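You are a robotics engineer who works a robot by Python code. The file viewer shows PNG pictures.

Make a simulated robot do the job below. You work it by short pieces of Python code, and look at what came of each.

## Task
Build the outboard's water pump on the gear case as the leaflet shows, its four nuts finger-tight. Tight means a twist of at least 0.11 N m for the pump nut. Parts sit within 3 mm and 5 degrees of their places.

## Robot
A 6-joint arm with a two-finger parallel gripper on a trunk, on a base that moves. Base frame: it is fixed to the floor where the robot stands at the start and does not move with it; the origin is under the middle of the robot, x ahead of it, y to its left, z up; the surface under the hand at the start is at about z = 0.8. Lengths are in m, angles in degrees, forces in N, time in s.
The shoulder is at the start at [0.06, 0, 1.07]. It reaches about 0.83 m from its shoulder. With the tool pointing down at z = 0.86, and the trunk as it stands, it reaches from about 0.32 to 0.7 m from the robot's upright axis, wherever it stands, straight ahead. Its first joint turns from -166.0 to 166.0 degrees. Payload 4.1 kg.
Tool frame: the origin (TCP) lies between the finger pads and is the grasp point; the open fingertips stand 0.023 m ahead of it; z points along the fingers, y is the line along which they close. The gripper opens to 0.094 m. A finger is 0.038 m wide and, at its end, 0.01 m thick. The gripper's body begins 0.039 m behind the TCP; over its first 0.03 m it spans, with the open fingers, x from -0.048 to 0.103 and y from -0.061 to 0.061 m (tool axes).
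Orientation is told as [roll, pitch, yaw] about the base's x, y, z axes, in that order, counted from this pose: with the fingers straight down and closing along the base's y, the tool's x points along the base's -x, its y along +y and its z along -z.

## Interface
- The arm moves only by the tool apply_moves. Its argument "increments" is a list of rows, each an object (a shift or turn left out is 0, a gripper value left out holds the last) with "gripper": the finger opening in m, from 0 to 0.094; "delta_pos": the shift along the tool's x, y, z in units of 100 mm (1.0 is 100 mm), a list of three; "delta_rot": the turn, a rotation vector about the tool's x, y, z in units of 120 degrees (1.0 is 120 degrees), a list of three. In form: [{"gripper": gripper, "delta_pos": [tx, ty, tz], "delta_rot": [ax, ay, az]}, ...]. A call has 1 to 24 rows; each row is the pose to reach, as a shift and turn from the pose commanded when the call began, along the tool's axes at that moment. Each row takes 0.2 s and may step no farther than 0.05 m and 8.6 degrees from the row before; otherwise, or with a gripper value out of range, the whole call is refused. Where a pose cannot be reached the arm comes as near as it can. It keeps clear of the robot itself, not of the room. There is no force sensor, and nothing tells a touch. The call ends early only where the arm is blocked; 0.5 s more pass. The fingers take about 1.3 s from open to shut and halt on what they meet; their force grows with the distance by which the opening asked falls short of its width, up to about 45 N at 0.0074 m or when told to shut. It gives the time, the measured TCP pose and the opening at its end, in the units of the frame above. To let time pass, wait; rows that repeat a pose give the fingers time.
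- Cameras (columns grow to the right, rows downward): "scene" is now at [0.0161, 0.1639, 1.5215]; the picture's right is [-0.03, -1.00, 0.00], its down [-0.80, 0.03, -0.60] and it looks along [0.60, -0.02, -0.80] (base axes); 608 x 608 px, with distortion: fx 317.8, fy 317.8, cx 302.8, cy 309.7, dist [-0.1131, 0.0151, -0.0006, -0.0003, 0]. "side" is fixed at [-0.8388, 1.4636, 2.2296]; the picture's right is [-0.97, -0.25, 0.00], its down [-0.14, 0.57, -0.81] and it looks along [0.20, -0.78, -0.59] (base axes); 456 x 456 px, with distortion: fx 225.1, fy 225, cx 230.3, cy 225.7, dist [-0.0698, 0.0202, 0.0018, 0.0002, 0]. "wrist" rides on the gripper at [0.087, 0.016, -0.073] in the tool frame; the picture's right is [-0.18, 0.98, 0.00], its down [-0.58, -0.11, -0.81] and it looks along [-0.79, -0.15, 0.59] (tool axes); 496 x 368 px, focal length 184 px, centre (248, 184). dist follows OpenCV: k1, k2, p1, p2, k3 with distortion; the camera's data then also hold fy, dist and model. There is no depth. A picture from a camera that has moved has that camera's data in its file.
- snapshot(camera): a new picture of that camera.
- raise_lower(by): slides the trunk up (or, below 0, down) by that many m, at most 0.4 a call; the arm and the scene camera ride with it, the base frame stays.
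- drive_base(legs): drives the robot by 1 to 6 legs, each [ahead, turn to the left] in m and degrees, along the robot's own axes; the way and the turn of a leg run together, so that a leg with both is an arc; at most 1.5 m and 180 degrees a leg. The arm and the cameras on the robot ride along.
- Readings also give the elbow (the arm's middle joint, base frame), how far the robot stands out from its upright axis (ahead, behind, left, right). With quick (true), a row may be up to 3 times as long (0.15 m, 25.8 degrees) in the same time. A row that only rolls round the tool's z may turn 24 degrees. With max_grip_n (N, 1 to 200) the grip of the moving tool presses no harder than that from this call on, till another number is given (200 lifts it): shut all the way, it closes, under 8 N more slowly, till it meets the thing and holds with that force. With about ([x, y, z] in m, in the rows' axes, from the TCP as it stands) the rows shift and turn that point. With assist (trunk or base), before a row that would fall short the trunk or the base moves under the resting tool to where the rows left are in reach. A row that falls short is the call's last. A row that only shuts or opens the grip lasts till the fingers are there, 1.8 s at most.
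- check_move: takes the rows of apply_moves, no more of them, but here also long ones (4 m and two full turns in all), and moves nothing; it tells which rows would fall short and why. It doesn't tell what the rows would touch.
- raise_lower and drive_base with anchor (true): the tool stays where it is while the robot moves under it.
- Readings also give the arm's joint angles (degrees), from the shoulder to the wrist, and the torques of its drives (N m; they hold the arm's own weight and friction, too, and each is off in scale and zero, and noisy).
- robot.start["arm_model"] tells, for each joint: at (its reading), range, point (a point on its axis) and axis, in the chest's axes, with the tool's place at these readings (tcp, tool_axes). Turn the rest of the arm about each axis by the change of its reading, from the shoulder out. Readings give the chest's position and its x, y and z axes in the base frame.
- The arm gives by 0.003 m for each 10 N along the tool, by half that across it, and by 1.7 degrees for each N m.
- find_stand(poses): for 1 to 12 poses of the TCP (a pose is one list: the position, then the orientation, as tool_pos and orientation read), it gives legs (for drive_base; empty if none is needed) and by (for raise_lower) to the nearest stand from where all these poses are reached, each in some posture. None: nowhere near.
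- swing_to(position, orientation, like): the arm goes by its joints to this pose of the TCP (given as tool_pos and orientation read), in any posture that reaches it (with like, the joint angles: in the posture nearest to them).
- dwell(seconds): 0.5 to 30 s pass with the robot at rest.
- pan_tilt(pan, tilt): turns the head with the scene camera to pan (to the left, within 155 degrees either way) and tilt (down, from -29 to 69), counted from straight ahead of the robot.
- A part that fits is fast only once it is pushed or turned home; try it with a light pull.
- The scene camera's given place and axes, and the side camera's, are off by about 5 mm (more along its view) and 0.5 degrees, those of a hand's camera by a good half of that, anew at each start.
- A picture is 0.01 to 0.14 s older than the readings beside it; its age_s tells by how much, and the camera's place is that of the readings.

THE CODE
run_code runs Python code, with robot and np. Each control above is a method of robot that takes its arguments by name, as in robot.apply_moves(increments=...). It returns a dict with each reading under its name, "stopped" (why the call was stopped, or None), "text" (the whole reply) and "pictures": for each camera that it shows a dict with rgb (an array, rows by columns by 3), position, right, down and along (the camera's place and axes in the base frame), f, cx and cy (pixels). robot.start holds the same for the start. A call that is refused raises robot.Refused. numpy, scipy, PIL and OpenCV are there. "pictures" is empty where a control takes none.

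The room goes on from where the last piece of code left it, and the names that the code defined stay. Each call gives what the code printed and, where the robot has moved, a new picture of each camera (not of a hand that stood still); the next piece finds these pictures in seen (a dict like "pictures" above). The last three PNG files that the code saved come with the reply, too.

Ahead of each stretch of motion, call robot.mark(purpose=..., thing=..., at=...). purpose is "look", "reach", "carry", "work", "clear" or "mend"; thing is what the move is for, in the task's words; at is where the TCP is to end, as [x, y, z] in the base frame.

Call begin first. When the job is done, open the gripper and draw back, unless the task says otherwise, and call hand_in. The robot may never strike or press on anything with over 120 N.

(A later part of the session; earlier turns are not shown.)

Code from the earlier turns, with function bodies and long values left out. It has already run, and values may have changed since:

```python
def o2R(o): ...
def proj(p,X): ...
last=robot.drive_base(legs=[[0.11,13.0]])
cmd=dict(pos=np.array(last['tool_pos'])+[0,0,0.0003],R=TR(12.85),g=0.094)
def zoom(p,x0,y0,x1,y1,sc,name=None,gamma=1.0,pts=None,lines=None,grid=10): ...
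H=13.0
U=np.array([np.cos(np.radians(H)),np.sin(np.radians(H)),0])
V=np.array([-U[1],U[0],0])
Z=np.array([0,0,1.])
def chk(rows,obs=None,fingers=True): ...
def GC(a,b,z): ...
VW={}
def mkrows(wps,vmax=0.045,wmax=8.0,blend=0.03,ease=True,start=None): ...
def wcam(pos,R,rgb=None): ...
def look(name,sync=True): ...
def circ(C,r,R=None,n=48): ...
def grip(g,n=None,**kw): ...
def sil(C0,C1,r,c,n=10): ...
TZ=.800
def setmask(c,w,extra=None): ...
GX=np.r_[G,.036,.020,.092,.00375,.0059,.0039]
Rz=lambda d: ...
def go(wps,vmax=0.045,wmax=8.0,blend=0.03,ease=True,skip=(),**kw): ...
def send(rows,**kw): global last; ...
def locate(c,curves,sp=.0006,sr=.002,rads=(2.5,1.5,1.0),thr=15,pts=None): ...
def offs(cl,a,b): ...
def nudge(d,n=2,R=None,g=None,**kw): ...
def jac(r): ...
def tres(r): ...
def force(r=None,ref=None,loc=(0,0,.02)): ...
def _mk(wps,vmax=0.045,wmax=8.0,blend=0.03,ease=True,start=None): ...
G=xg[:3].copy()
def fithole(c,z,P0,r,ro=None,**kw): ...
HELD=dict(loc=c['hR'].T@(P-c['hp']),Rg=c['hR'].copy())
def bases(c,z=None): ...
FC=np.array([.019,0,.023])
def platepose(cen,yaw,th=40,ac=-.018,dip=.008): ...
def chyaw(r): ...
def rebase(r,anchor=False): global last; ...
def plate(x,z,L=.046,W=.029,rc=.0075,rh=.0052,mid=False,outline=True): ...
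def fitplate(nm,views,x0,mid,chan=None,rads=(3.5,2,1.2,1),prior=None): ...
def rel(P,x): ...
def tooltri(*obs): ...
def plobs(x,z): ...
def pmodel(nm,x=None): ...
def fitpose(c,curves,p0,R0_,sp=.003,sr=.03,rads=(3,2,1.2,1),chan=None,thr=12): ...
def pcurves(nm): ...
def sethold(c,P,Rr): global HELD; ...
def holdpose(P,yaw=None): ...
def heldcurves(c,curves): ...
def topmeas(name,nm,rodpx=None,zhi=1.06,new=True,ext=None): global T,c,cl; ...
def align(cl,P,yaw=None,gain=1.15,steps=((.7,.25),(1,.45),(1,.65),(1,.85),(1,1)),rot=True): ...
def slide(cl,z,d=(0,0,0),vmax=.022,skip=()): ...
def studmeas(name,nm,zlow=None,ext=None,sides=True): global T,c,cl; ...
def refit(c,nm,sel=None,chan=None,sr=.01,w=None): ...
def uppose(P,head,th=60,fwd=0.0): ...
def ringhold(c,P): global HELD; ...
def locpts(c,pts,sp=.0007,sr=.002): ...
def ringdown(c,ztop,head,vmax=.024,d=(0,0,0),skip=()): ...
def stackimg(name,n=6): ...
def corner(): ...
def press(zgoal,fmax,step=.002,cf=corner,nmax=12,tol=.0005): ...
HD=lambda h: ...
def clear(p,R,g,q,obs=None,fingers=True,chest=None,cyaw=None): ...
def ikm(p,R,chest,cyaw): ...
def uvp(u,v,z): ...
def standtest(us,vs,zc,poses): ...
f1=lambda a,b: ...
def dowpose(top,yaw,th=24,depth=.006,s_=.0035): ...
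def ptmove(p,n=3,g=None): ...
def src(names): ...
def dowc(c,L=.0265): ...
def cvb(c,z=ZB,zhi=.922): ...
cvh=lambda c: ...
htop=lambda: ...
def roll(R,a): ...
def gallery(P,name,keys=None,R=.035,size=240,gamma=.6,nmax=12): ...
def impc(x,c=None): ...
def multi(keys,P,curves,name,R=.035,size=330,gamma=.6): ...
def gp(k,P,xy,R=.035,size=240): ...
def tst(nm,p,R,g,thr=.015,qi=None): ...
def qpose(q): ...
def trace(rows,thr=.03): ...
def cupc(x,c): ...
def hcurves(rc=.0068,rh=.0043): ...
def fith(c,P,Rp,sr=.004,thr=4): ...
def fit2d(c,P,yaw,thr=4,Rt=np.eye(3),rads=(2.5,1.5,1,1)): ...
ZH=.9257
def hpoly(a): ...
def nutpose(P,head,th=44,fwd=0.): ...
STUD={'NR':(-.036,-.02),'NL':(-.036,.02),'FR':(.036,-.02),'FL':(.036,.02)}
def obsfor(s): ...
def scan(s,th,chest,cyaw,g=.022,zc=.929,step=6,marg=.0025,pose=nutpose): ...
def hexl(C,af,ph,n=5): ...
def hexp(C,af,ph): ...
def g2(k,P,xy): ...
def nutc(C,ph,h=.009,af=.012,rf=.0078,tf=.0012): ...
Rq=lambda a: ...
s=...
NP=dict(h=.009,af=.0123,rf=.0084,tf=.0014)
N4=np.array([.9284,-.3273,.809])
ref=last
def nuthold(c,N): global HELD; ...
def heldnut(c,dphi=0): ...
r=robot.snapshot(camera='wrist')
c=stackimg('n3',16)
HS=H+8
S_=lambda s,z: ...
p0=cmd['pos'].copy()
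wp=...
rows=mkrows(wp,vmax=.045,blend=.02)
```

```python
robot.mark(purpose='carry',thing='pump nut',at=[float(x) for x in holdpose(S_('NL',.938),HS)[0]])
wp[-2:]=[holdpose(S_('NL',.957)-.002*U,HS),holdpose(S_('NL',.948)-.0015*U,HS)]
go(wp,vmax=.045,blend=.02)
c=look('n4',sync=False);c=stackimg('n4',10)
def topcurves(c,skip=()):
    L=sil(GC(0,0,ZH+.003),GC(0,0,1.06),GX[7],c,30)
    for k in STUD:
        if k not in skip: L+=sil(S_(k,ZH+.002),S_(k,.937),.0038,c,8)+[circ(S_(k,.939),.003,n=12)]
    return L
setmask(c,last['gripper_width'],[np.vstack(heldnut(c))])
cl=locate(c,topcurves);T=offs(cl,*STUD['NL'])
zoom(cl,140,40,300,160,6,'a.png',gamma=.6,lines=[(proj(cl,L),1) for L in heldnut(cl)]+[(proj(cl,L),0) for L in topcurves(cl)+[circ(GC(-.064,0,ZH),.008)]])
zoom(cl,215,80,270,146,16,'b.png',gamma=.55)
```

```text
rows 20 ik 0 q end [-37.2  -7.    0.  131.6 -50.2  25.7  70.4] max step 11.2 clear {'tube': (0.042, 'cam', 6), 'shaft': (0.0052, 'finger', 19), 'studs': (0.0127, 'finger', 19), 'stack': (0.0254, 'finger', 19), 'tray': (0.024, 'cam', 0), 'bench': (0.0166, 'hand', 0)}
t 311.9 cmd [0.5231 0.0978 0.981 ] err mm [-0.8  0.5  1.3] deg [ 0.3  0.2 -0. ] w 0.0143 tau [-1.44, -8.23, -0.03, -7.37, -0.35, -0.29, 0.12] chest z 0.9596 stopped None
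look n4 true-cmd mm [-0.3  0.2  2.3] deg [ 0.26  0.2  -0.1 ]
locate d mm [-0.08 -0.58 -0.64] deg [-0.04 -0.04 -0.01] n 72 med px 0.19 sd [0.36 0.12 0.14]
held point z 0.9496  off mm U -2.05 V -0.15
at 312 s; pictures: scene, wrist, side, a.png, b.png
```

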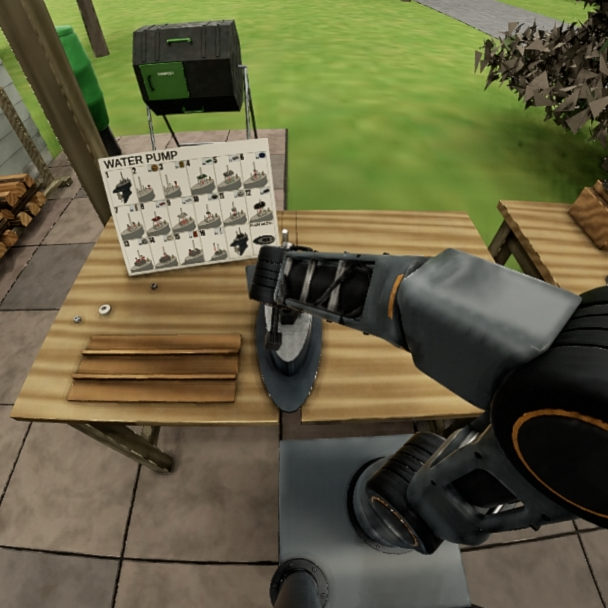

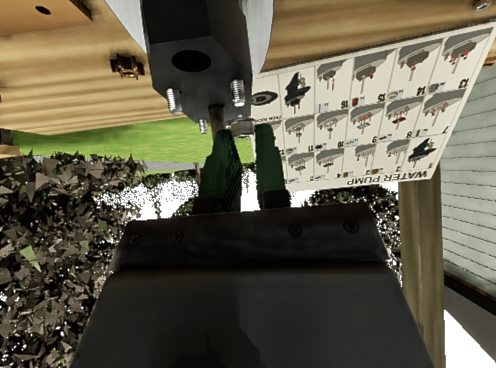

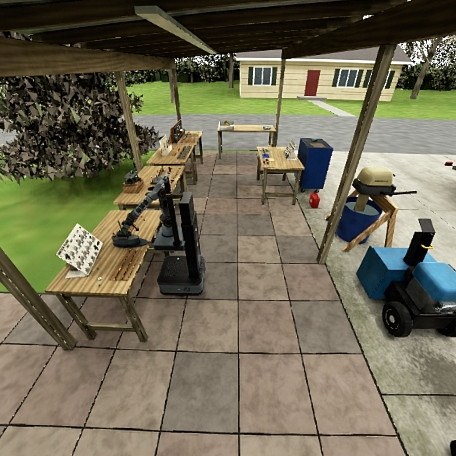

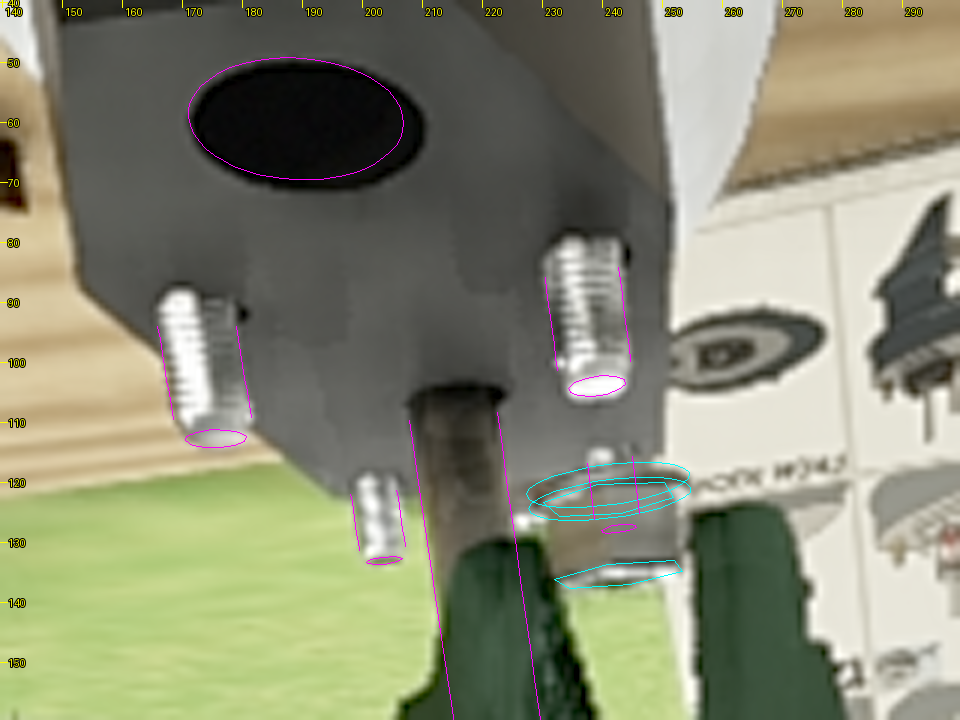

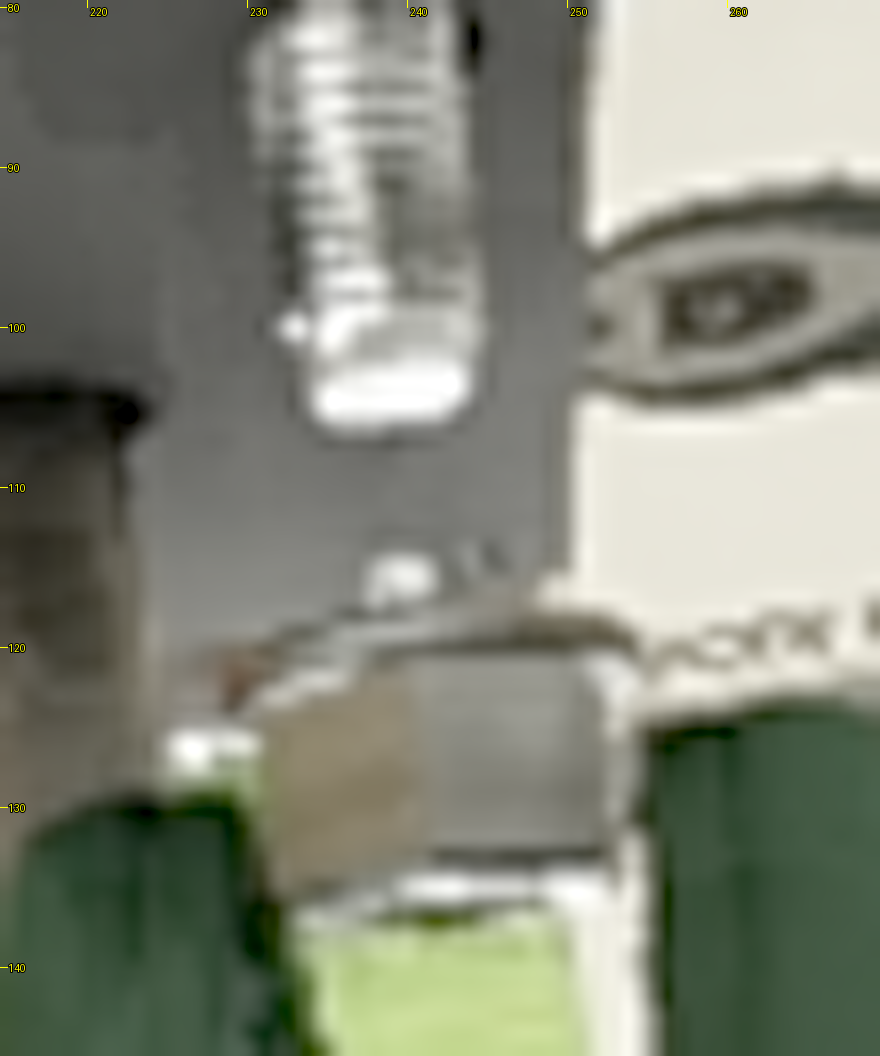

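```python
ref=last
align(cl,S_('NL',.9405),gain=1.0,rot=False,steps=((.7,.2),(1,.5),(1,.8),(1,1)));F=force(ref=ref)
def nutlook(name,s,n=6,skip=()):
    global c,cl,T
    c=look(name,sync=False);c=stackimg(name,n);setmask(c,last['gripper_width'],[np.vstack(heldnut(c))])
    cl=locate(c,lambda c:topcurves(c,skip));T=offs(cl,*STUD[s])
nutlook('n5','NL')
zoom(cl,215,85,270,146,16,'b.png',gamma=.55,lines=[(proj(cl,L),1) for L in heldnut(cl)[2:3]]+[(proj(cl,circ(S_('NL',.939),.003)),0)])
```

```text
t 313.2 cmd [0.5247 0.098  0.9735] err mm [ 2.3  0.5 -0.6] deg [ 0.3  0.2 -0. ] w 0.0143 tau [-1.7, -7.47, -0.06, -7.67, -0.24, -0.11, 0.07] chest z 0.9596 stopped None
force U,V,Z [0.5 0.1 0.1] tau res [-0.26  1.1  -0.4   0.1   0.15 -0.05]
look n5 true-cmd mm [2.7 0.3 0. ] deg [ 0.23  0.22 -0.06]
locate d mm [-0.89  0.03 -0.61] deg [ 0.03 -0.05 -0.04] n 55 med px 0.21 sd [0.36 0.11 0.15]
held point z 0.9399  off mm U 1.83 V -0.07
at 313 s; pictures: scene, wrist, side, b.png
```

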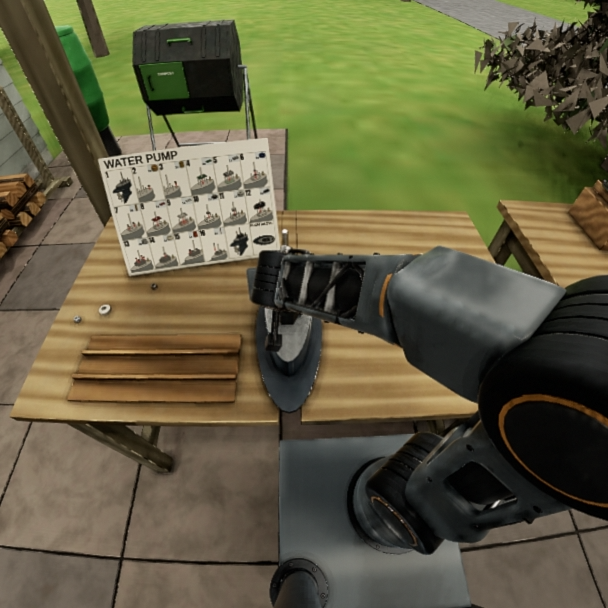

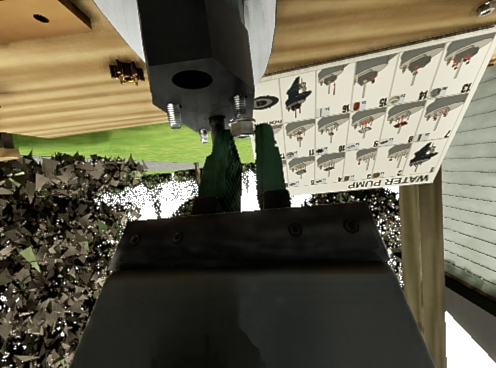

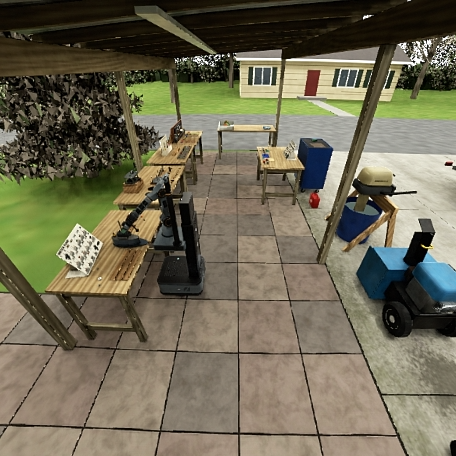

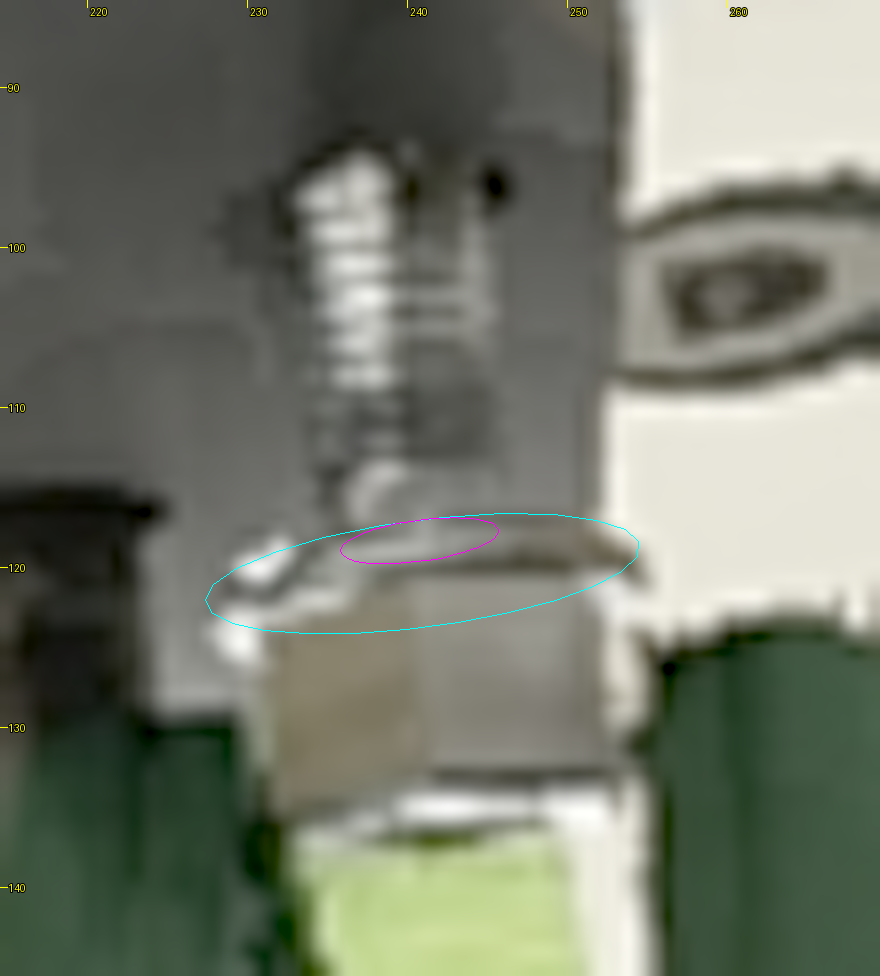

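```python
nudge(-.0016*U-.0008*Z,n=1);F=force(ref=ref)
nutlook('n6','NL')
zoom(cl,215,85,270,146,16,'b.png',gamma=.55,lines=[(proj(cl,L),1) for L in heldnut(cl)[2:3]]+[(proj(cl,circ(S_('NL',.939),.003)),0)])
```

```text
t 313.6 cmd [0.5231 0.0976 0.9727] err mm [ 0.7  0.7 -1.1] deg [ 0.3  0.2 -0. ] w 0.0143 tau [-1.28, -8.24, -0.06, -7.33, -0.32, -0.24, 0.06] chest z 0.9596 stopped None
force U,V,Z [-0.8 -0.   0.5] tau res [ 0.16  0.28 -0.08  0.02  0.01 -0.06]
look n6 true-cmd mm [ 1.5  0.6 -0.7] deg [ 0.26  0.2  -0.09]
locate d mm [-0.7  -0.27 -0.27] deg [ 0.01 -0.03 -0.03] n 52 med px 0.19 sd [0.4  0.11 0.15]
held point z 0.9387  off mm U -0.73 V 0.13
at 314 s; pictures: scene, wrist, side, b.png
```

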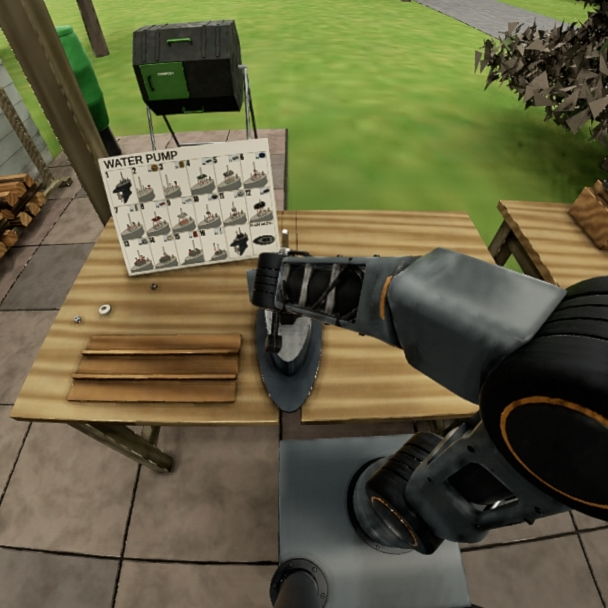

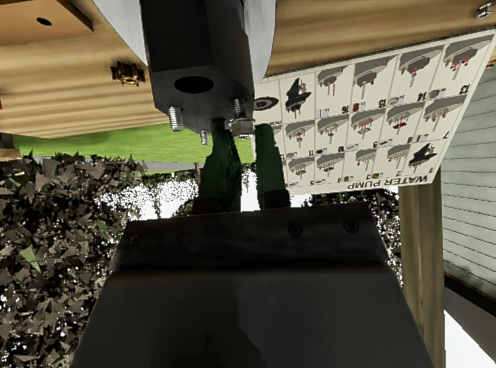

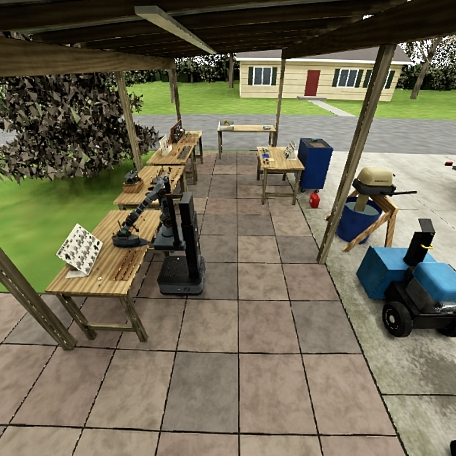

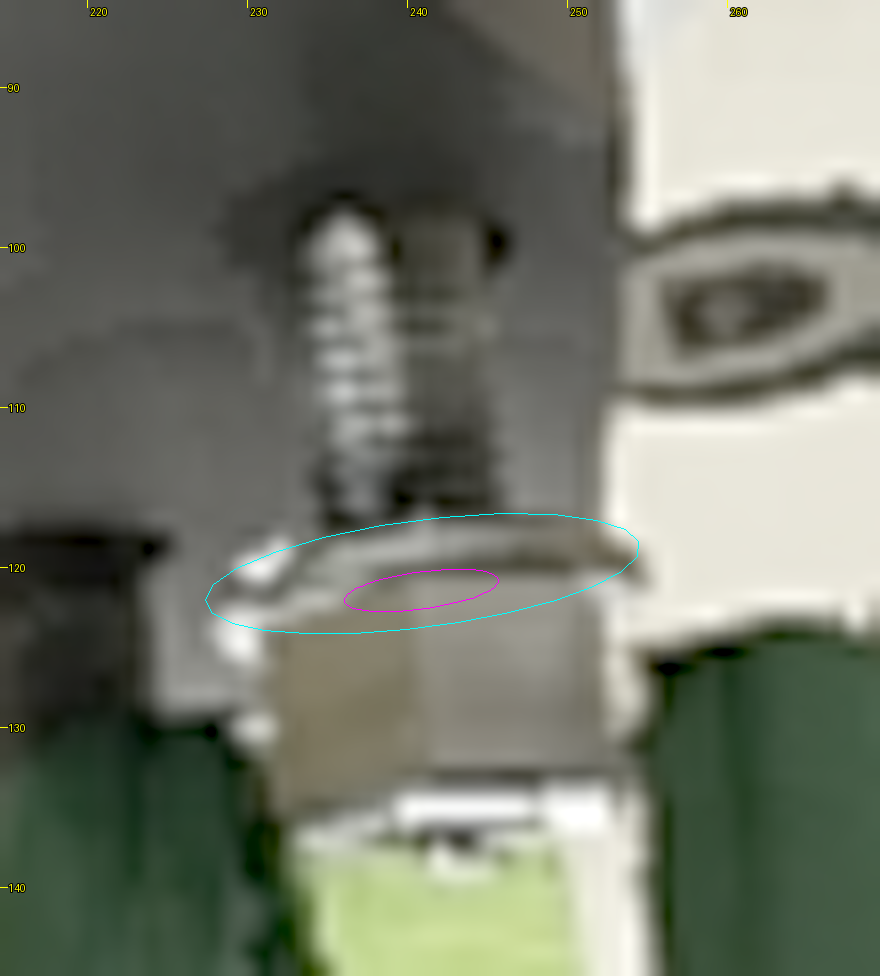

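```python
for i in range(4):
    nudge(-.002*Z+(.0004*U if i==0 else 0),n=1);F=force(ref=ref);print('   ',np.r_[rel(htop(),G),htop()[2]])
    if F[2]>1.8: break
nutlook('n7','NL')
zoom(cl,215,85,270,146,16,'b.png',gamma=.55,lines=[(proj(cl,L),1) for L in heldnut(cl)[2:3]+heldnut(cl)[:1]]+[(proj(cl,circ(S_('NL',.939),.003)),0)])
```

```text
t 314.1 cmd [0.5235 0.0977 0.9707] err mm [ 1.8  1.4 -1.6] deg [ 0.3  0.2 -0. ] w 0.0143 tau [-1.05, -7.67, -0.12, -7.26, -0.37, -0.27, 0.14] chest z 0.9596 stopped None
force U,V,Z [-2.7 -0.4  2. ] tau res [ 0.39  0.89 -0.04 -0.03 -0.03  0.02]
    [-0.0351  0.021   0.9361]
look n7 true-cmd mm [ 2.   0.6 -0.7] deg [ 0.25  0.15 -0.11]
locate d mm [-1.16 -0.34 -0.36] deg [ 0.03 -0.02  0.02] n 60 med px 0.28 sd [0.45 0.12 0.15]
held point z 0.9366  off mm U -0.30 V 0.13
at 314 s; pictures: scene, wrist, side, b.png
```

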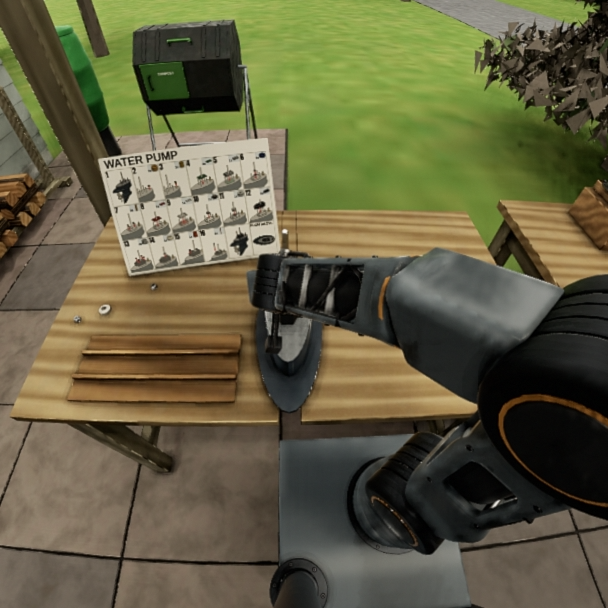

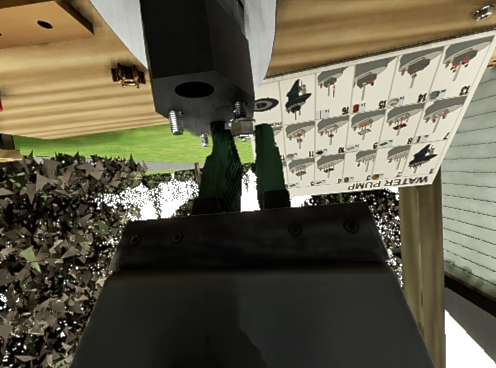

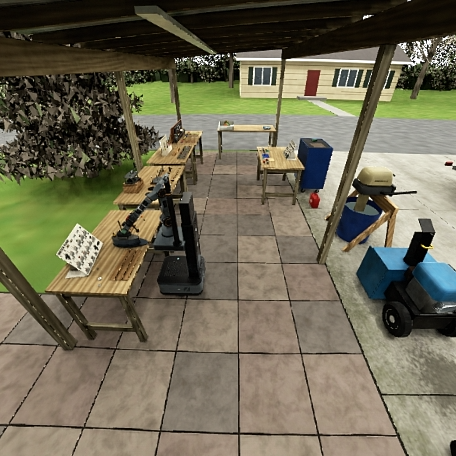

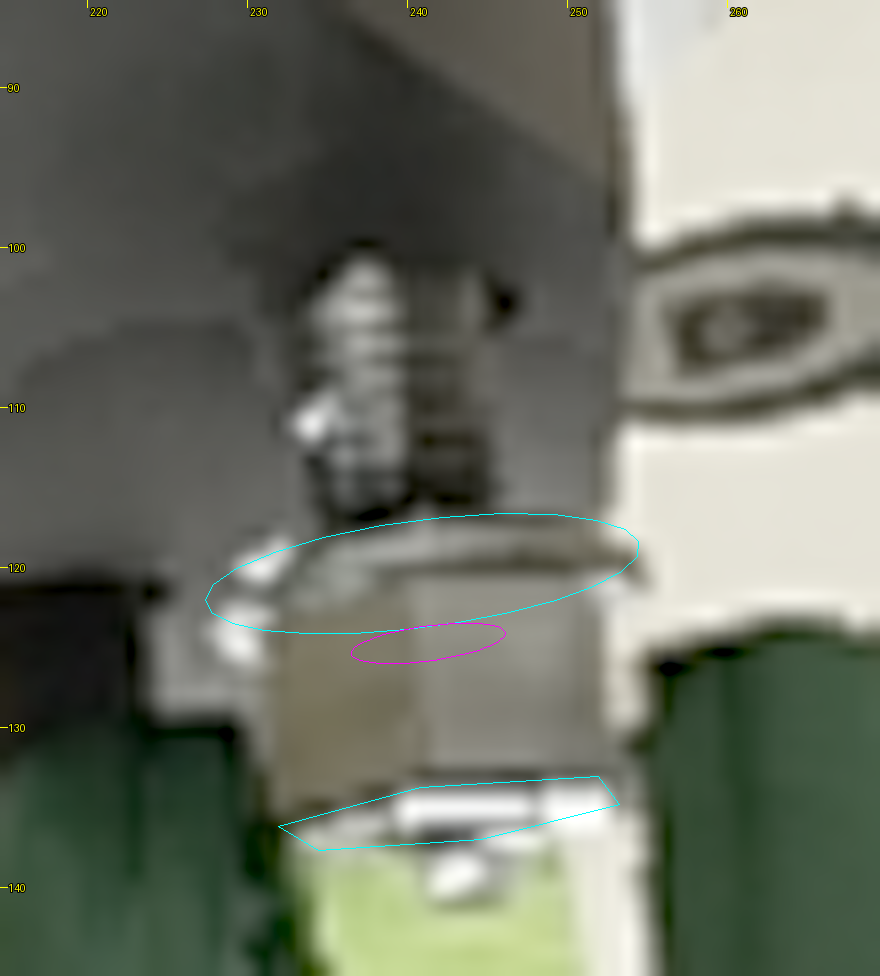

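```python
nudge(-.002*Z-.0005*U,n=1);F=force(ref=ref);print('   ',np.r_[rel(htop(),G),htop()[2]])
nutlook('n8','NL')
zoom(cl,215,85,270,146,16,'b.png',gamma=.55,lines=[(proj(cl,L),1) for L in heldnut(cl)[2:3]+heldnut(cl)[:1]]+[(proj(cl,circ(S_('NL',.939),.003)),0)])
```

```text
t 314.7 cmd [0.523  0.0976 0.9687] err mm [ 2.1 -1.  -1.4] deg [0.3 0.2 0.1] w 0.0143 tau [-1.1, -7.86, -0.08, -7.33, -0.28, -0.21, 0.09] chest z 0.9596 stopped None
force U,V,Z [-1.8 -0.1  1.4] tau res [ 0.34  0.73 -0.13  0.06  0.02 -0.03]
    [-0.0359  0.0186  0.9343]
look n8 true-cmd mm [ 1.6 -0.3 -0.7] deg [ 0.2   0.18 -0.03]
locate d mm [ 0.25 -0.72  0.48] deg [-0.02 -0.01 -0.08] n 34 med px 0.25 sd [0.45 0.13 0.25]
held point z 0.9354  off mm U -0.12 V -1.42
at 315 s; pictures: scene, wrist, side, b.png
```

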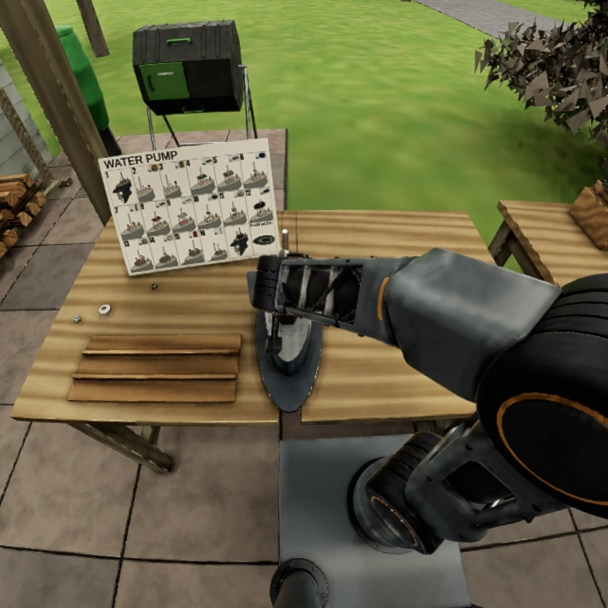

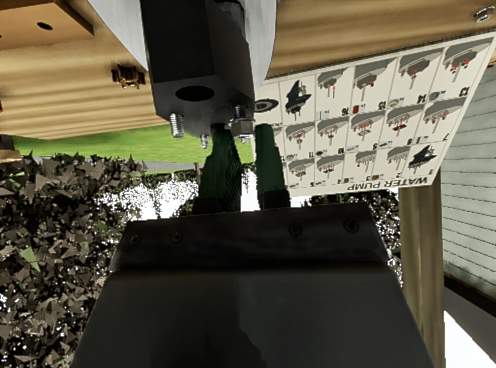

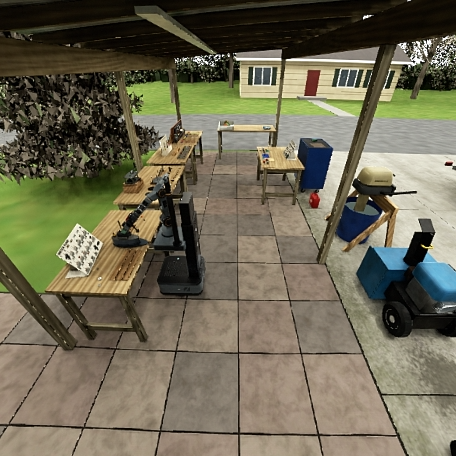

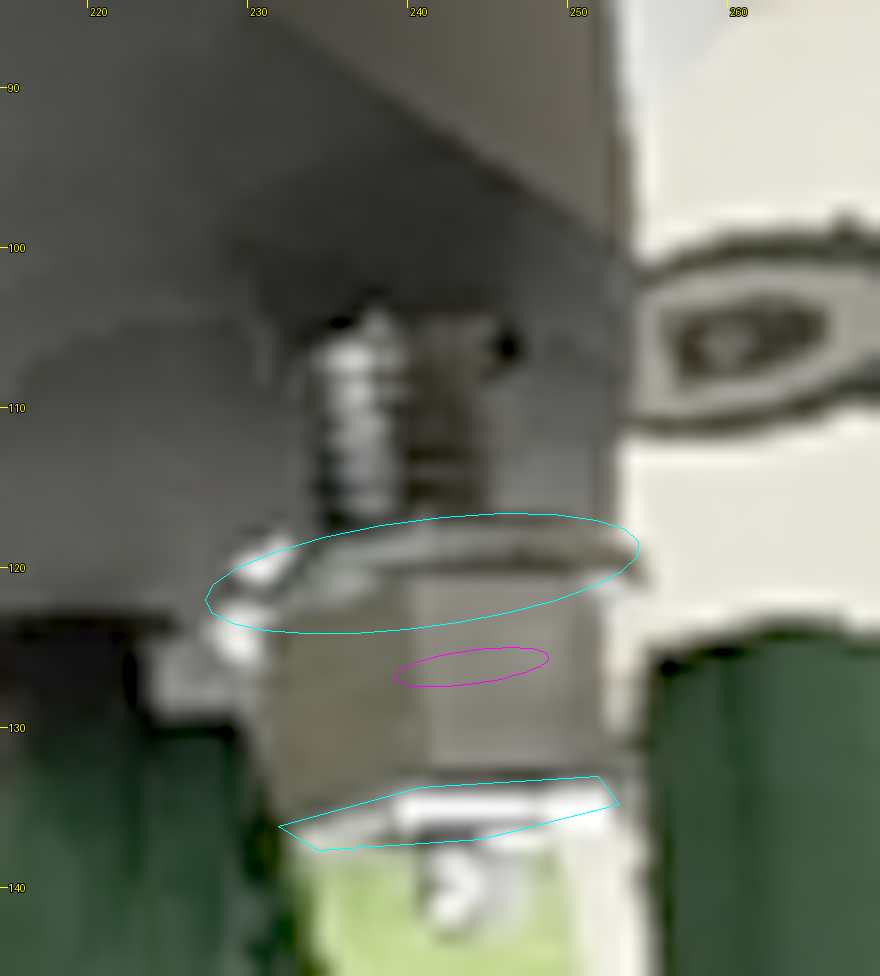

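```python
OFF=np.array([.0008,.0003,-.001])
def nutlook(name,s,n=6,skip=(),sp=.001,held=True):
    global c,cl,T,OFF
    c=look(name,sync=False);c=stackimg(name,n)
    c=dict(wcam((2*(cmd['pos']+OFF)+c['hp'])/3,c['hR'],c['rgb']));setmask(c,last['gripper_width'],[np.vstack(heldnut(c))] if held else None)
    cl=locate(c,lambda c:topcurves(c,skip),sp=sp);T=offs(cl,*STUD[s]);OFF=cl['hp']-cmd['pos'];VW[name]['cl']=cl
def nutshow(name='b.png'): zoom(cl,215,85,270,146,16,name,gamma=.55,lines=[(proj(cl,L),1) for L in heldnut(cl)[2:3]+heldnut(cl)[:1]]+[(proj(cl,circ(S_(s,z),r)),0) for z,r in((.939,.003),(ZH,.0045))])
s='NL'
for i in range(4):
    nudge(-.002*Z,n=1);F=force(ref=ref);print('   ',np.r_[rel(htop(),G),htop()[2]])
    if F[2]>3: break
nutlook('n9',s);nutshow()
```

```text
t 315.1 cmd [0.523  0.0976 0.9667] err mm [2.  0.3 0. ] deg [ 0.3  0.2 -0. ] w 0.0143 tau [-0.96, -7.91, -0.07, -7.32, -0.37, -0.22, 0.12] chest z 0.9596 stopped None
force U,V,Z [-2.5 -0.1  1.5] tau res [ 0.48  0.67 -0.13 -0.03  0.01  0.  ]
    [-0.0357  0.0199  0.9337]
t 315.6 cmd [0.523  0.0976 0.9647] err mm [1.3 0.3 0. ] deg [0.3 0.2 0. ] w 0.0143 tau [-0.77, -6.7, 0.06, -6.71, -0.18, -0.06, 0.05] chest z 0.9597 stopped None
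force U,V,Z [-3.1  0.1  3.9] tau res [ 0.67  1.94  0.45  0.16  0.15 -0.07]
    [-0.0364  0.0201  0.9317]
look n9 true-cmd mm [ 1.2  0.3 -0.7] deg [ 0.35  0.2  -0.03]
locate d mm [ 0.34 -0.54  0.37] deg [ 0.02 -0.04 -0.03] n 47 med px 0.19 sd [0.7  0.13 0.17]
held point z 0.9312  off mm U -0.49 V -0.42
at 316 s; pictures: scene, wrist, side, b.png
```

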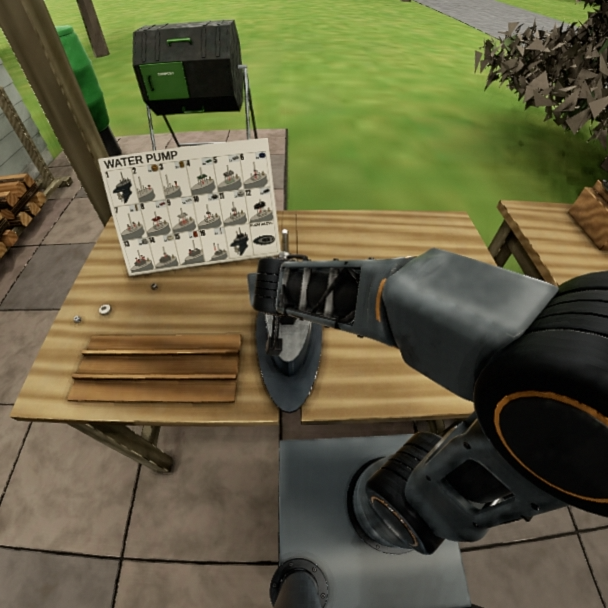

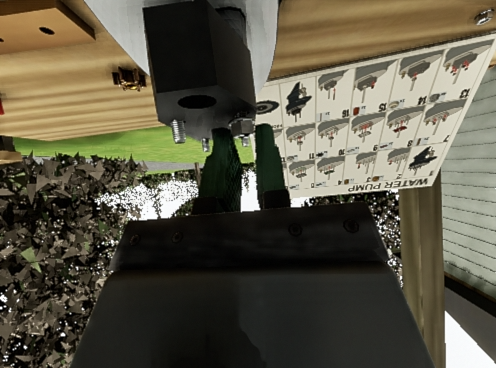

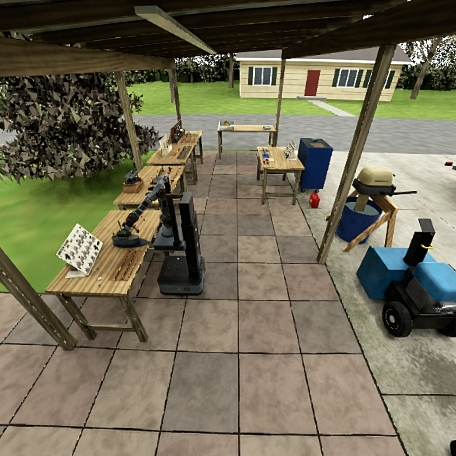

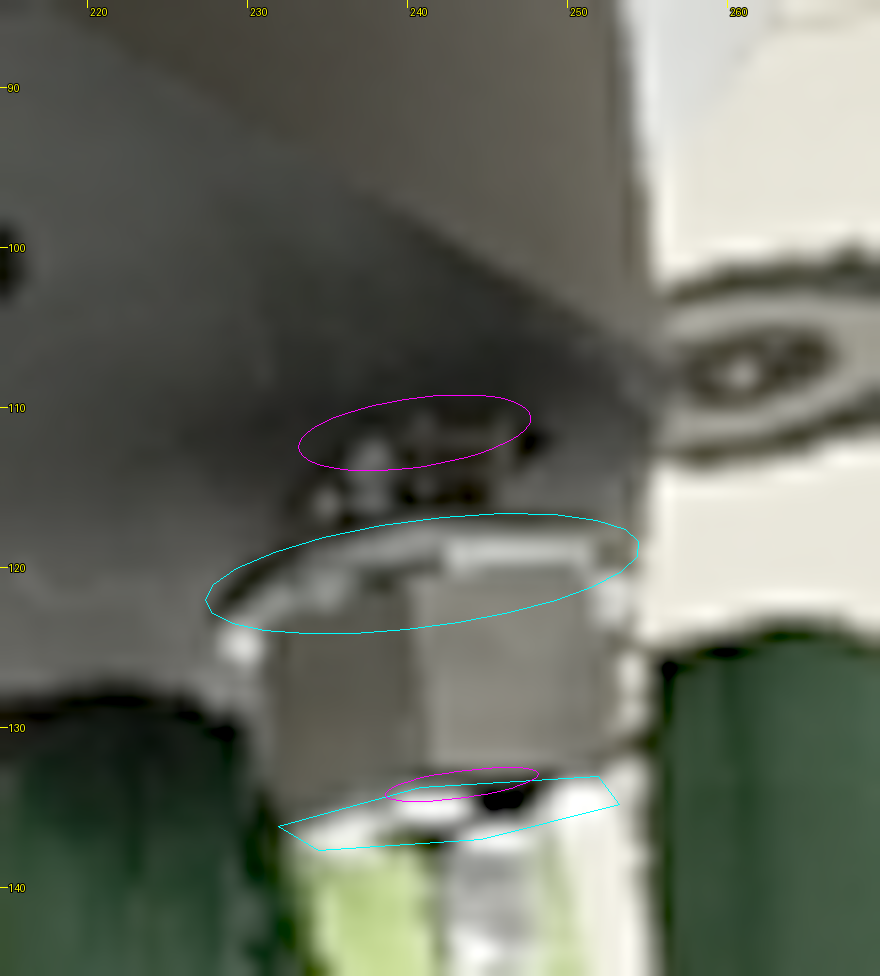

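```python
def arcrows(piv,ang,dz=0.,d=(0,0,0),g=None,wmax=8.3,start=None,R1=None):
    st=start or cmd;n=int(np.ceil(abs(ang)/wmax+.6));w=np.ones(n);w[0]=w[-1]=.7 if n>2 else 1;t=np.cumsum(w)/w.sum()
    piv=np.array(piv,float);loc=st['R'].T@(piv-st['pos']);rows=[]
    for a in t:
        R=Rz(ang*a)@st['R'];rows.append((piv+a*(dz*Z+np.array(d))-R@loc,R,st['g'] if g is None else g))
    return rows
def wrench(r=None,ref=None,loc=None):
    """force (U,V,Z) and twist about the vertical through the held point, on the hand"""
    r=r or last;t=tres(r)-(tres(ref) if ref else 0);J=jac(r);d=o2R(r['orientation'])@(HELD['loc'] if loc is None else loc)
    Jv=J[:3]+np.cross(J[3:].T,d).T;A=np.c_[Jv.T,J[5]];w=1/np.array([.25,.4,.3,.1,.1,.04])
    x=np.linalg.lstsq(A*w[:,None],-t*w,rcond=None)[0];sd=np.sqrt(np.diag(np.linalg.inv((A*w[:,None]).T@(A*w[:,None]))))
    print('wrench U,V,Z',np.array([x[:3]@U,x[:3]@V,x[2]]).round(1),'Mz %.3f'%x[3],'sd',sd.round(2),'res',t.round(2));return np.array([x[:3]@U,x[:3]@V,x[2],x[3]])
wrench();wrench(ref=ref)
robot.mark(purpose='work',thing='pump nut',at=[float(x) for x in cmd['pos']])
piv=cmd['pos']+cmd['R']@HELD['loc']
rows=arcrows(piv,-60,-.0004,d=-.0003*U)
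assert chk([(p,R,.0143) for p,R,g in rows],obsfor(s))
send(rows);wrench();wrench(ref=ref)
nutlook('n10',s);nutshow()
zoom(cl,120,40,360,180,4,'a.png',gamma=.6,lines=[(proj(cl,L),0) for L in topcurves(cl)])
```

```text
wrench U,V,Z [-1.2  0.2  2.3] Mz -0.050 sd [1.02 0.6  0.9  0.05] res [ 0.29  0.99  0.53  0.06  0.08 -0.06]
wrench U,V,Z [-3.1  0.2  4.2] Mz -0.032 sd [1.02 0.6  0.9  0.05] res [ 0.67  1.94  0.45  0.16  0.15 -0.07]
rows 8 ik 0 q end [-45.8  13.1   0.  111.2 -44.9  70.3 120. ] max step 8.1 clear {'shaft': (0.0051, 'finger', 0), 'others': (0.0156, 'finger', 0)}
t 317.5 cmd [0.523  0.0999 0.9643] err mm [2.  0.3 0.4] deg [-0.2  0.2 -0.4] w 0.0143 tau [-2.15, -11.0, -0.01, -6.17, 0.03, 0.02, 0.16] chest z 0.9597 stopped None
wrench U,V,Z [ 1.2 -2.1  3. ] Mz 0.053 sd [0.55 0.41 0.65 0.05] res [-1.09  1.56  0.57  0.56 -0.36  0.05]
wrench U,V,Z [ 0.9 -1.4  4.1] Mz 0.062 sd [0.55 0.41 0.65 0.05] res [-0.71  2.51  0.5   0.66 -0.28  0.04]
look n10 true-cmd mm [ 2.  -0.  -0.6] deg [-0.18  0.11 -0.35]
locate d mm [-0.06  0.89 -0.2 ] deg [0.   0.01 0.  ] n 36 med px 0.26 sd [0.71 0.41 0.26]
held point z 0.9306  off mm U -0.46 V 0.17
at 317 s; pictures: scene, wrist, side, b.png, a.png
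```

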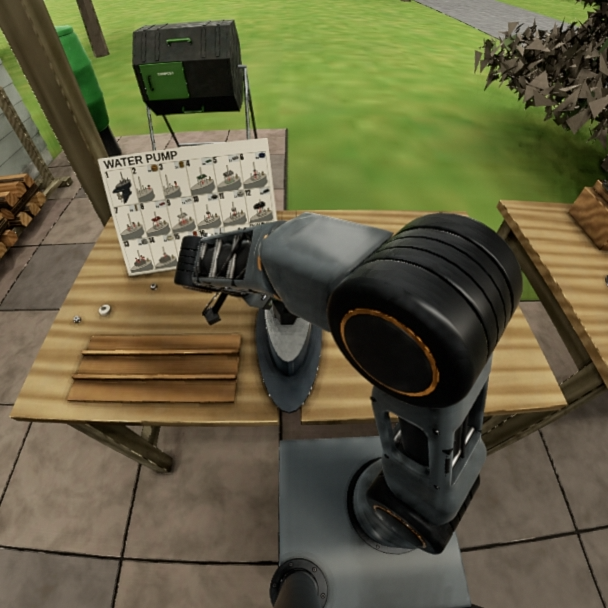

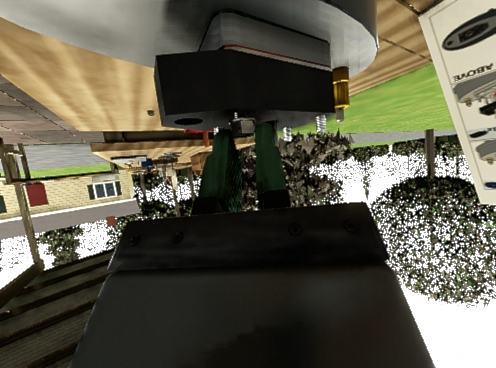

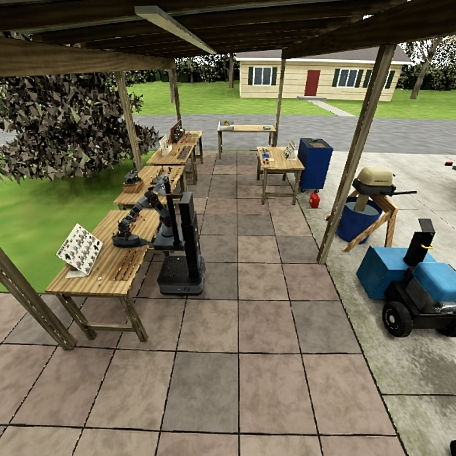

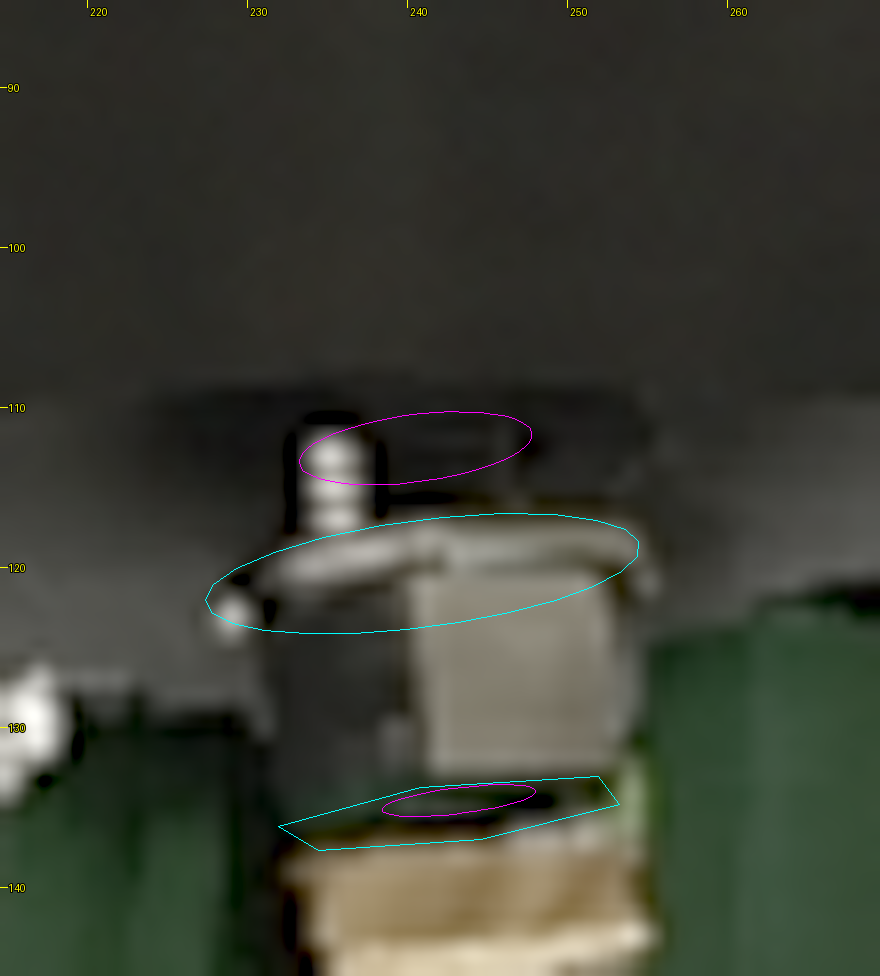

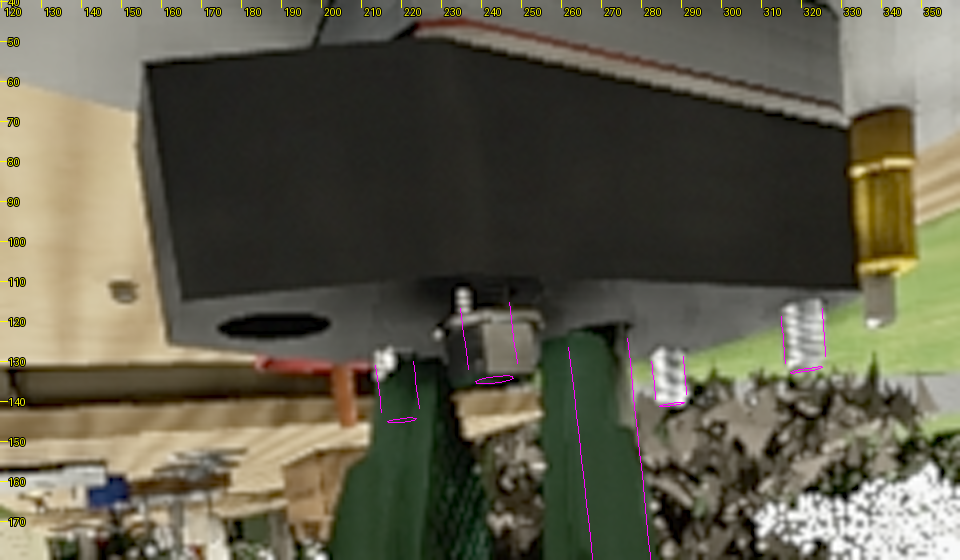

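```python
piv=cmd['pos']+cmd['R']@HELD['loc']
rows=arcrows(piv,-60,-.0003,d=-.0003*V)
assert chk([(p,R,.0143) for p,R,g in rows],obsfor(s))
send(rows);wrench();wrench(ref=ref)
nutlook('n11',s);nutshow()
zoom(cl,120,40,360,180,4,'a.png',gamma=.6,lines=[(proj(cl,L),0) for L in topcurves(cl)])
```

```text
rows 8 ik 0 q end [-37.3  29.9   0.   86.4 -20.1 101.  152.9] max step 4.9 clear {'shaft': (0.0054, 'finger', 0), 'others': (0.0181, 'finger', 0)}
t 319.4 cmd [0.5253 0.1006 0.964 ] err mm [ 0.9 -0.4  0.5] deg [ 0.   0.1 -0.6] w 0.0143 tau [-1.41, -15.32, -0.15, -5.96, 0.13, 0.68, 0.13] chest z 0.9597 stopped None
wrench U,V,Z [ 1.8 -0.1  2.5] Mz 0.076 sd [0.42 0.51 0.63 0.05] res [-0.34  1.5   0.68  0.41  0.03  0.02]
wrench U,V,Z [2.2 0.6 3.5] Mz 0.086 sd [0.42 0.51 0.63 0.05] res [0.03 2.46 0.61 0.51 0.11 0.01]
look n11 true-cmd mm [ 1.8 -0.2  0.3] deg [ 0.09  0.1  -0.57]
locate d mm [ 0.44  0.9  -0.42] deg [ 0.03 -0.02  0.03] n 73 med px 0.27 sd [0.08 0.3  0.18]
held point z 0.9302  off mm U 0.25 V 0.51
at 319 s; pictures: scene, wrist, side, b.png, a.png
```

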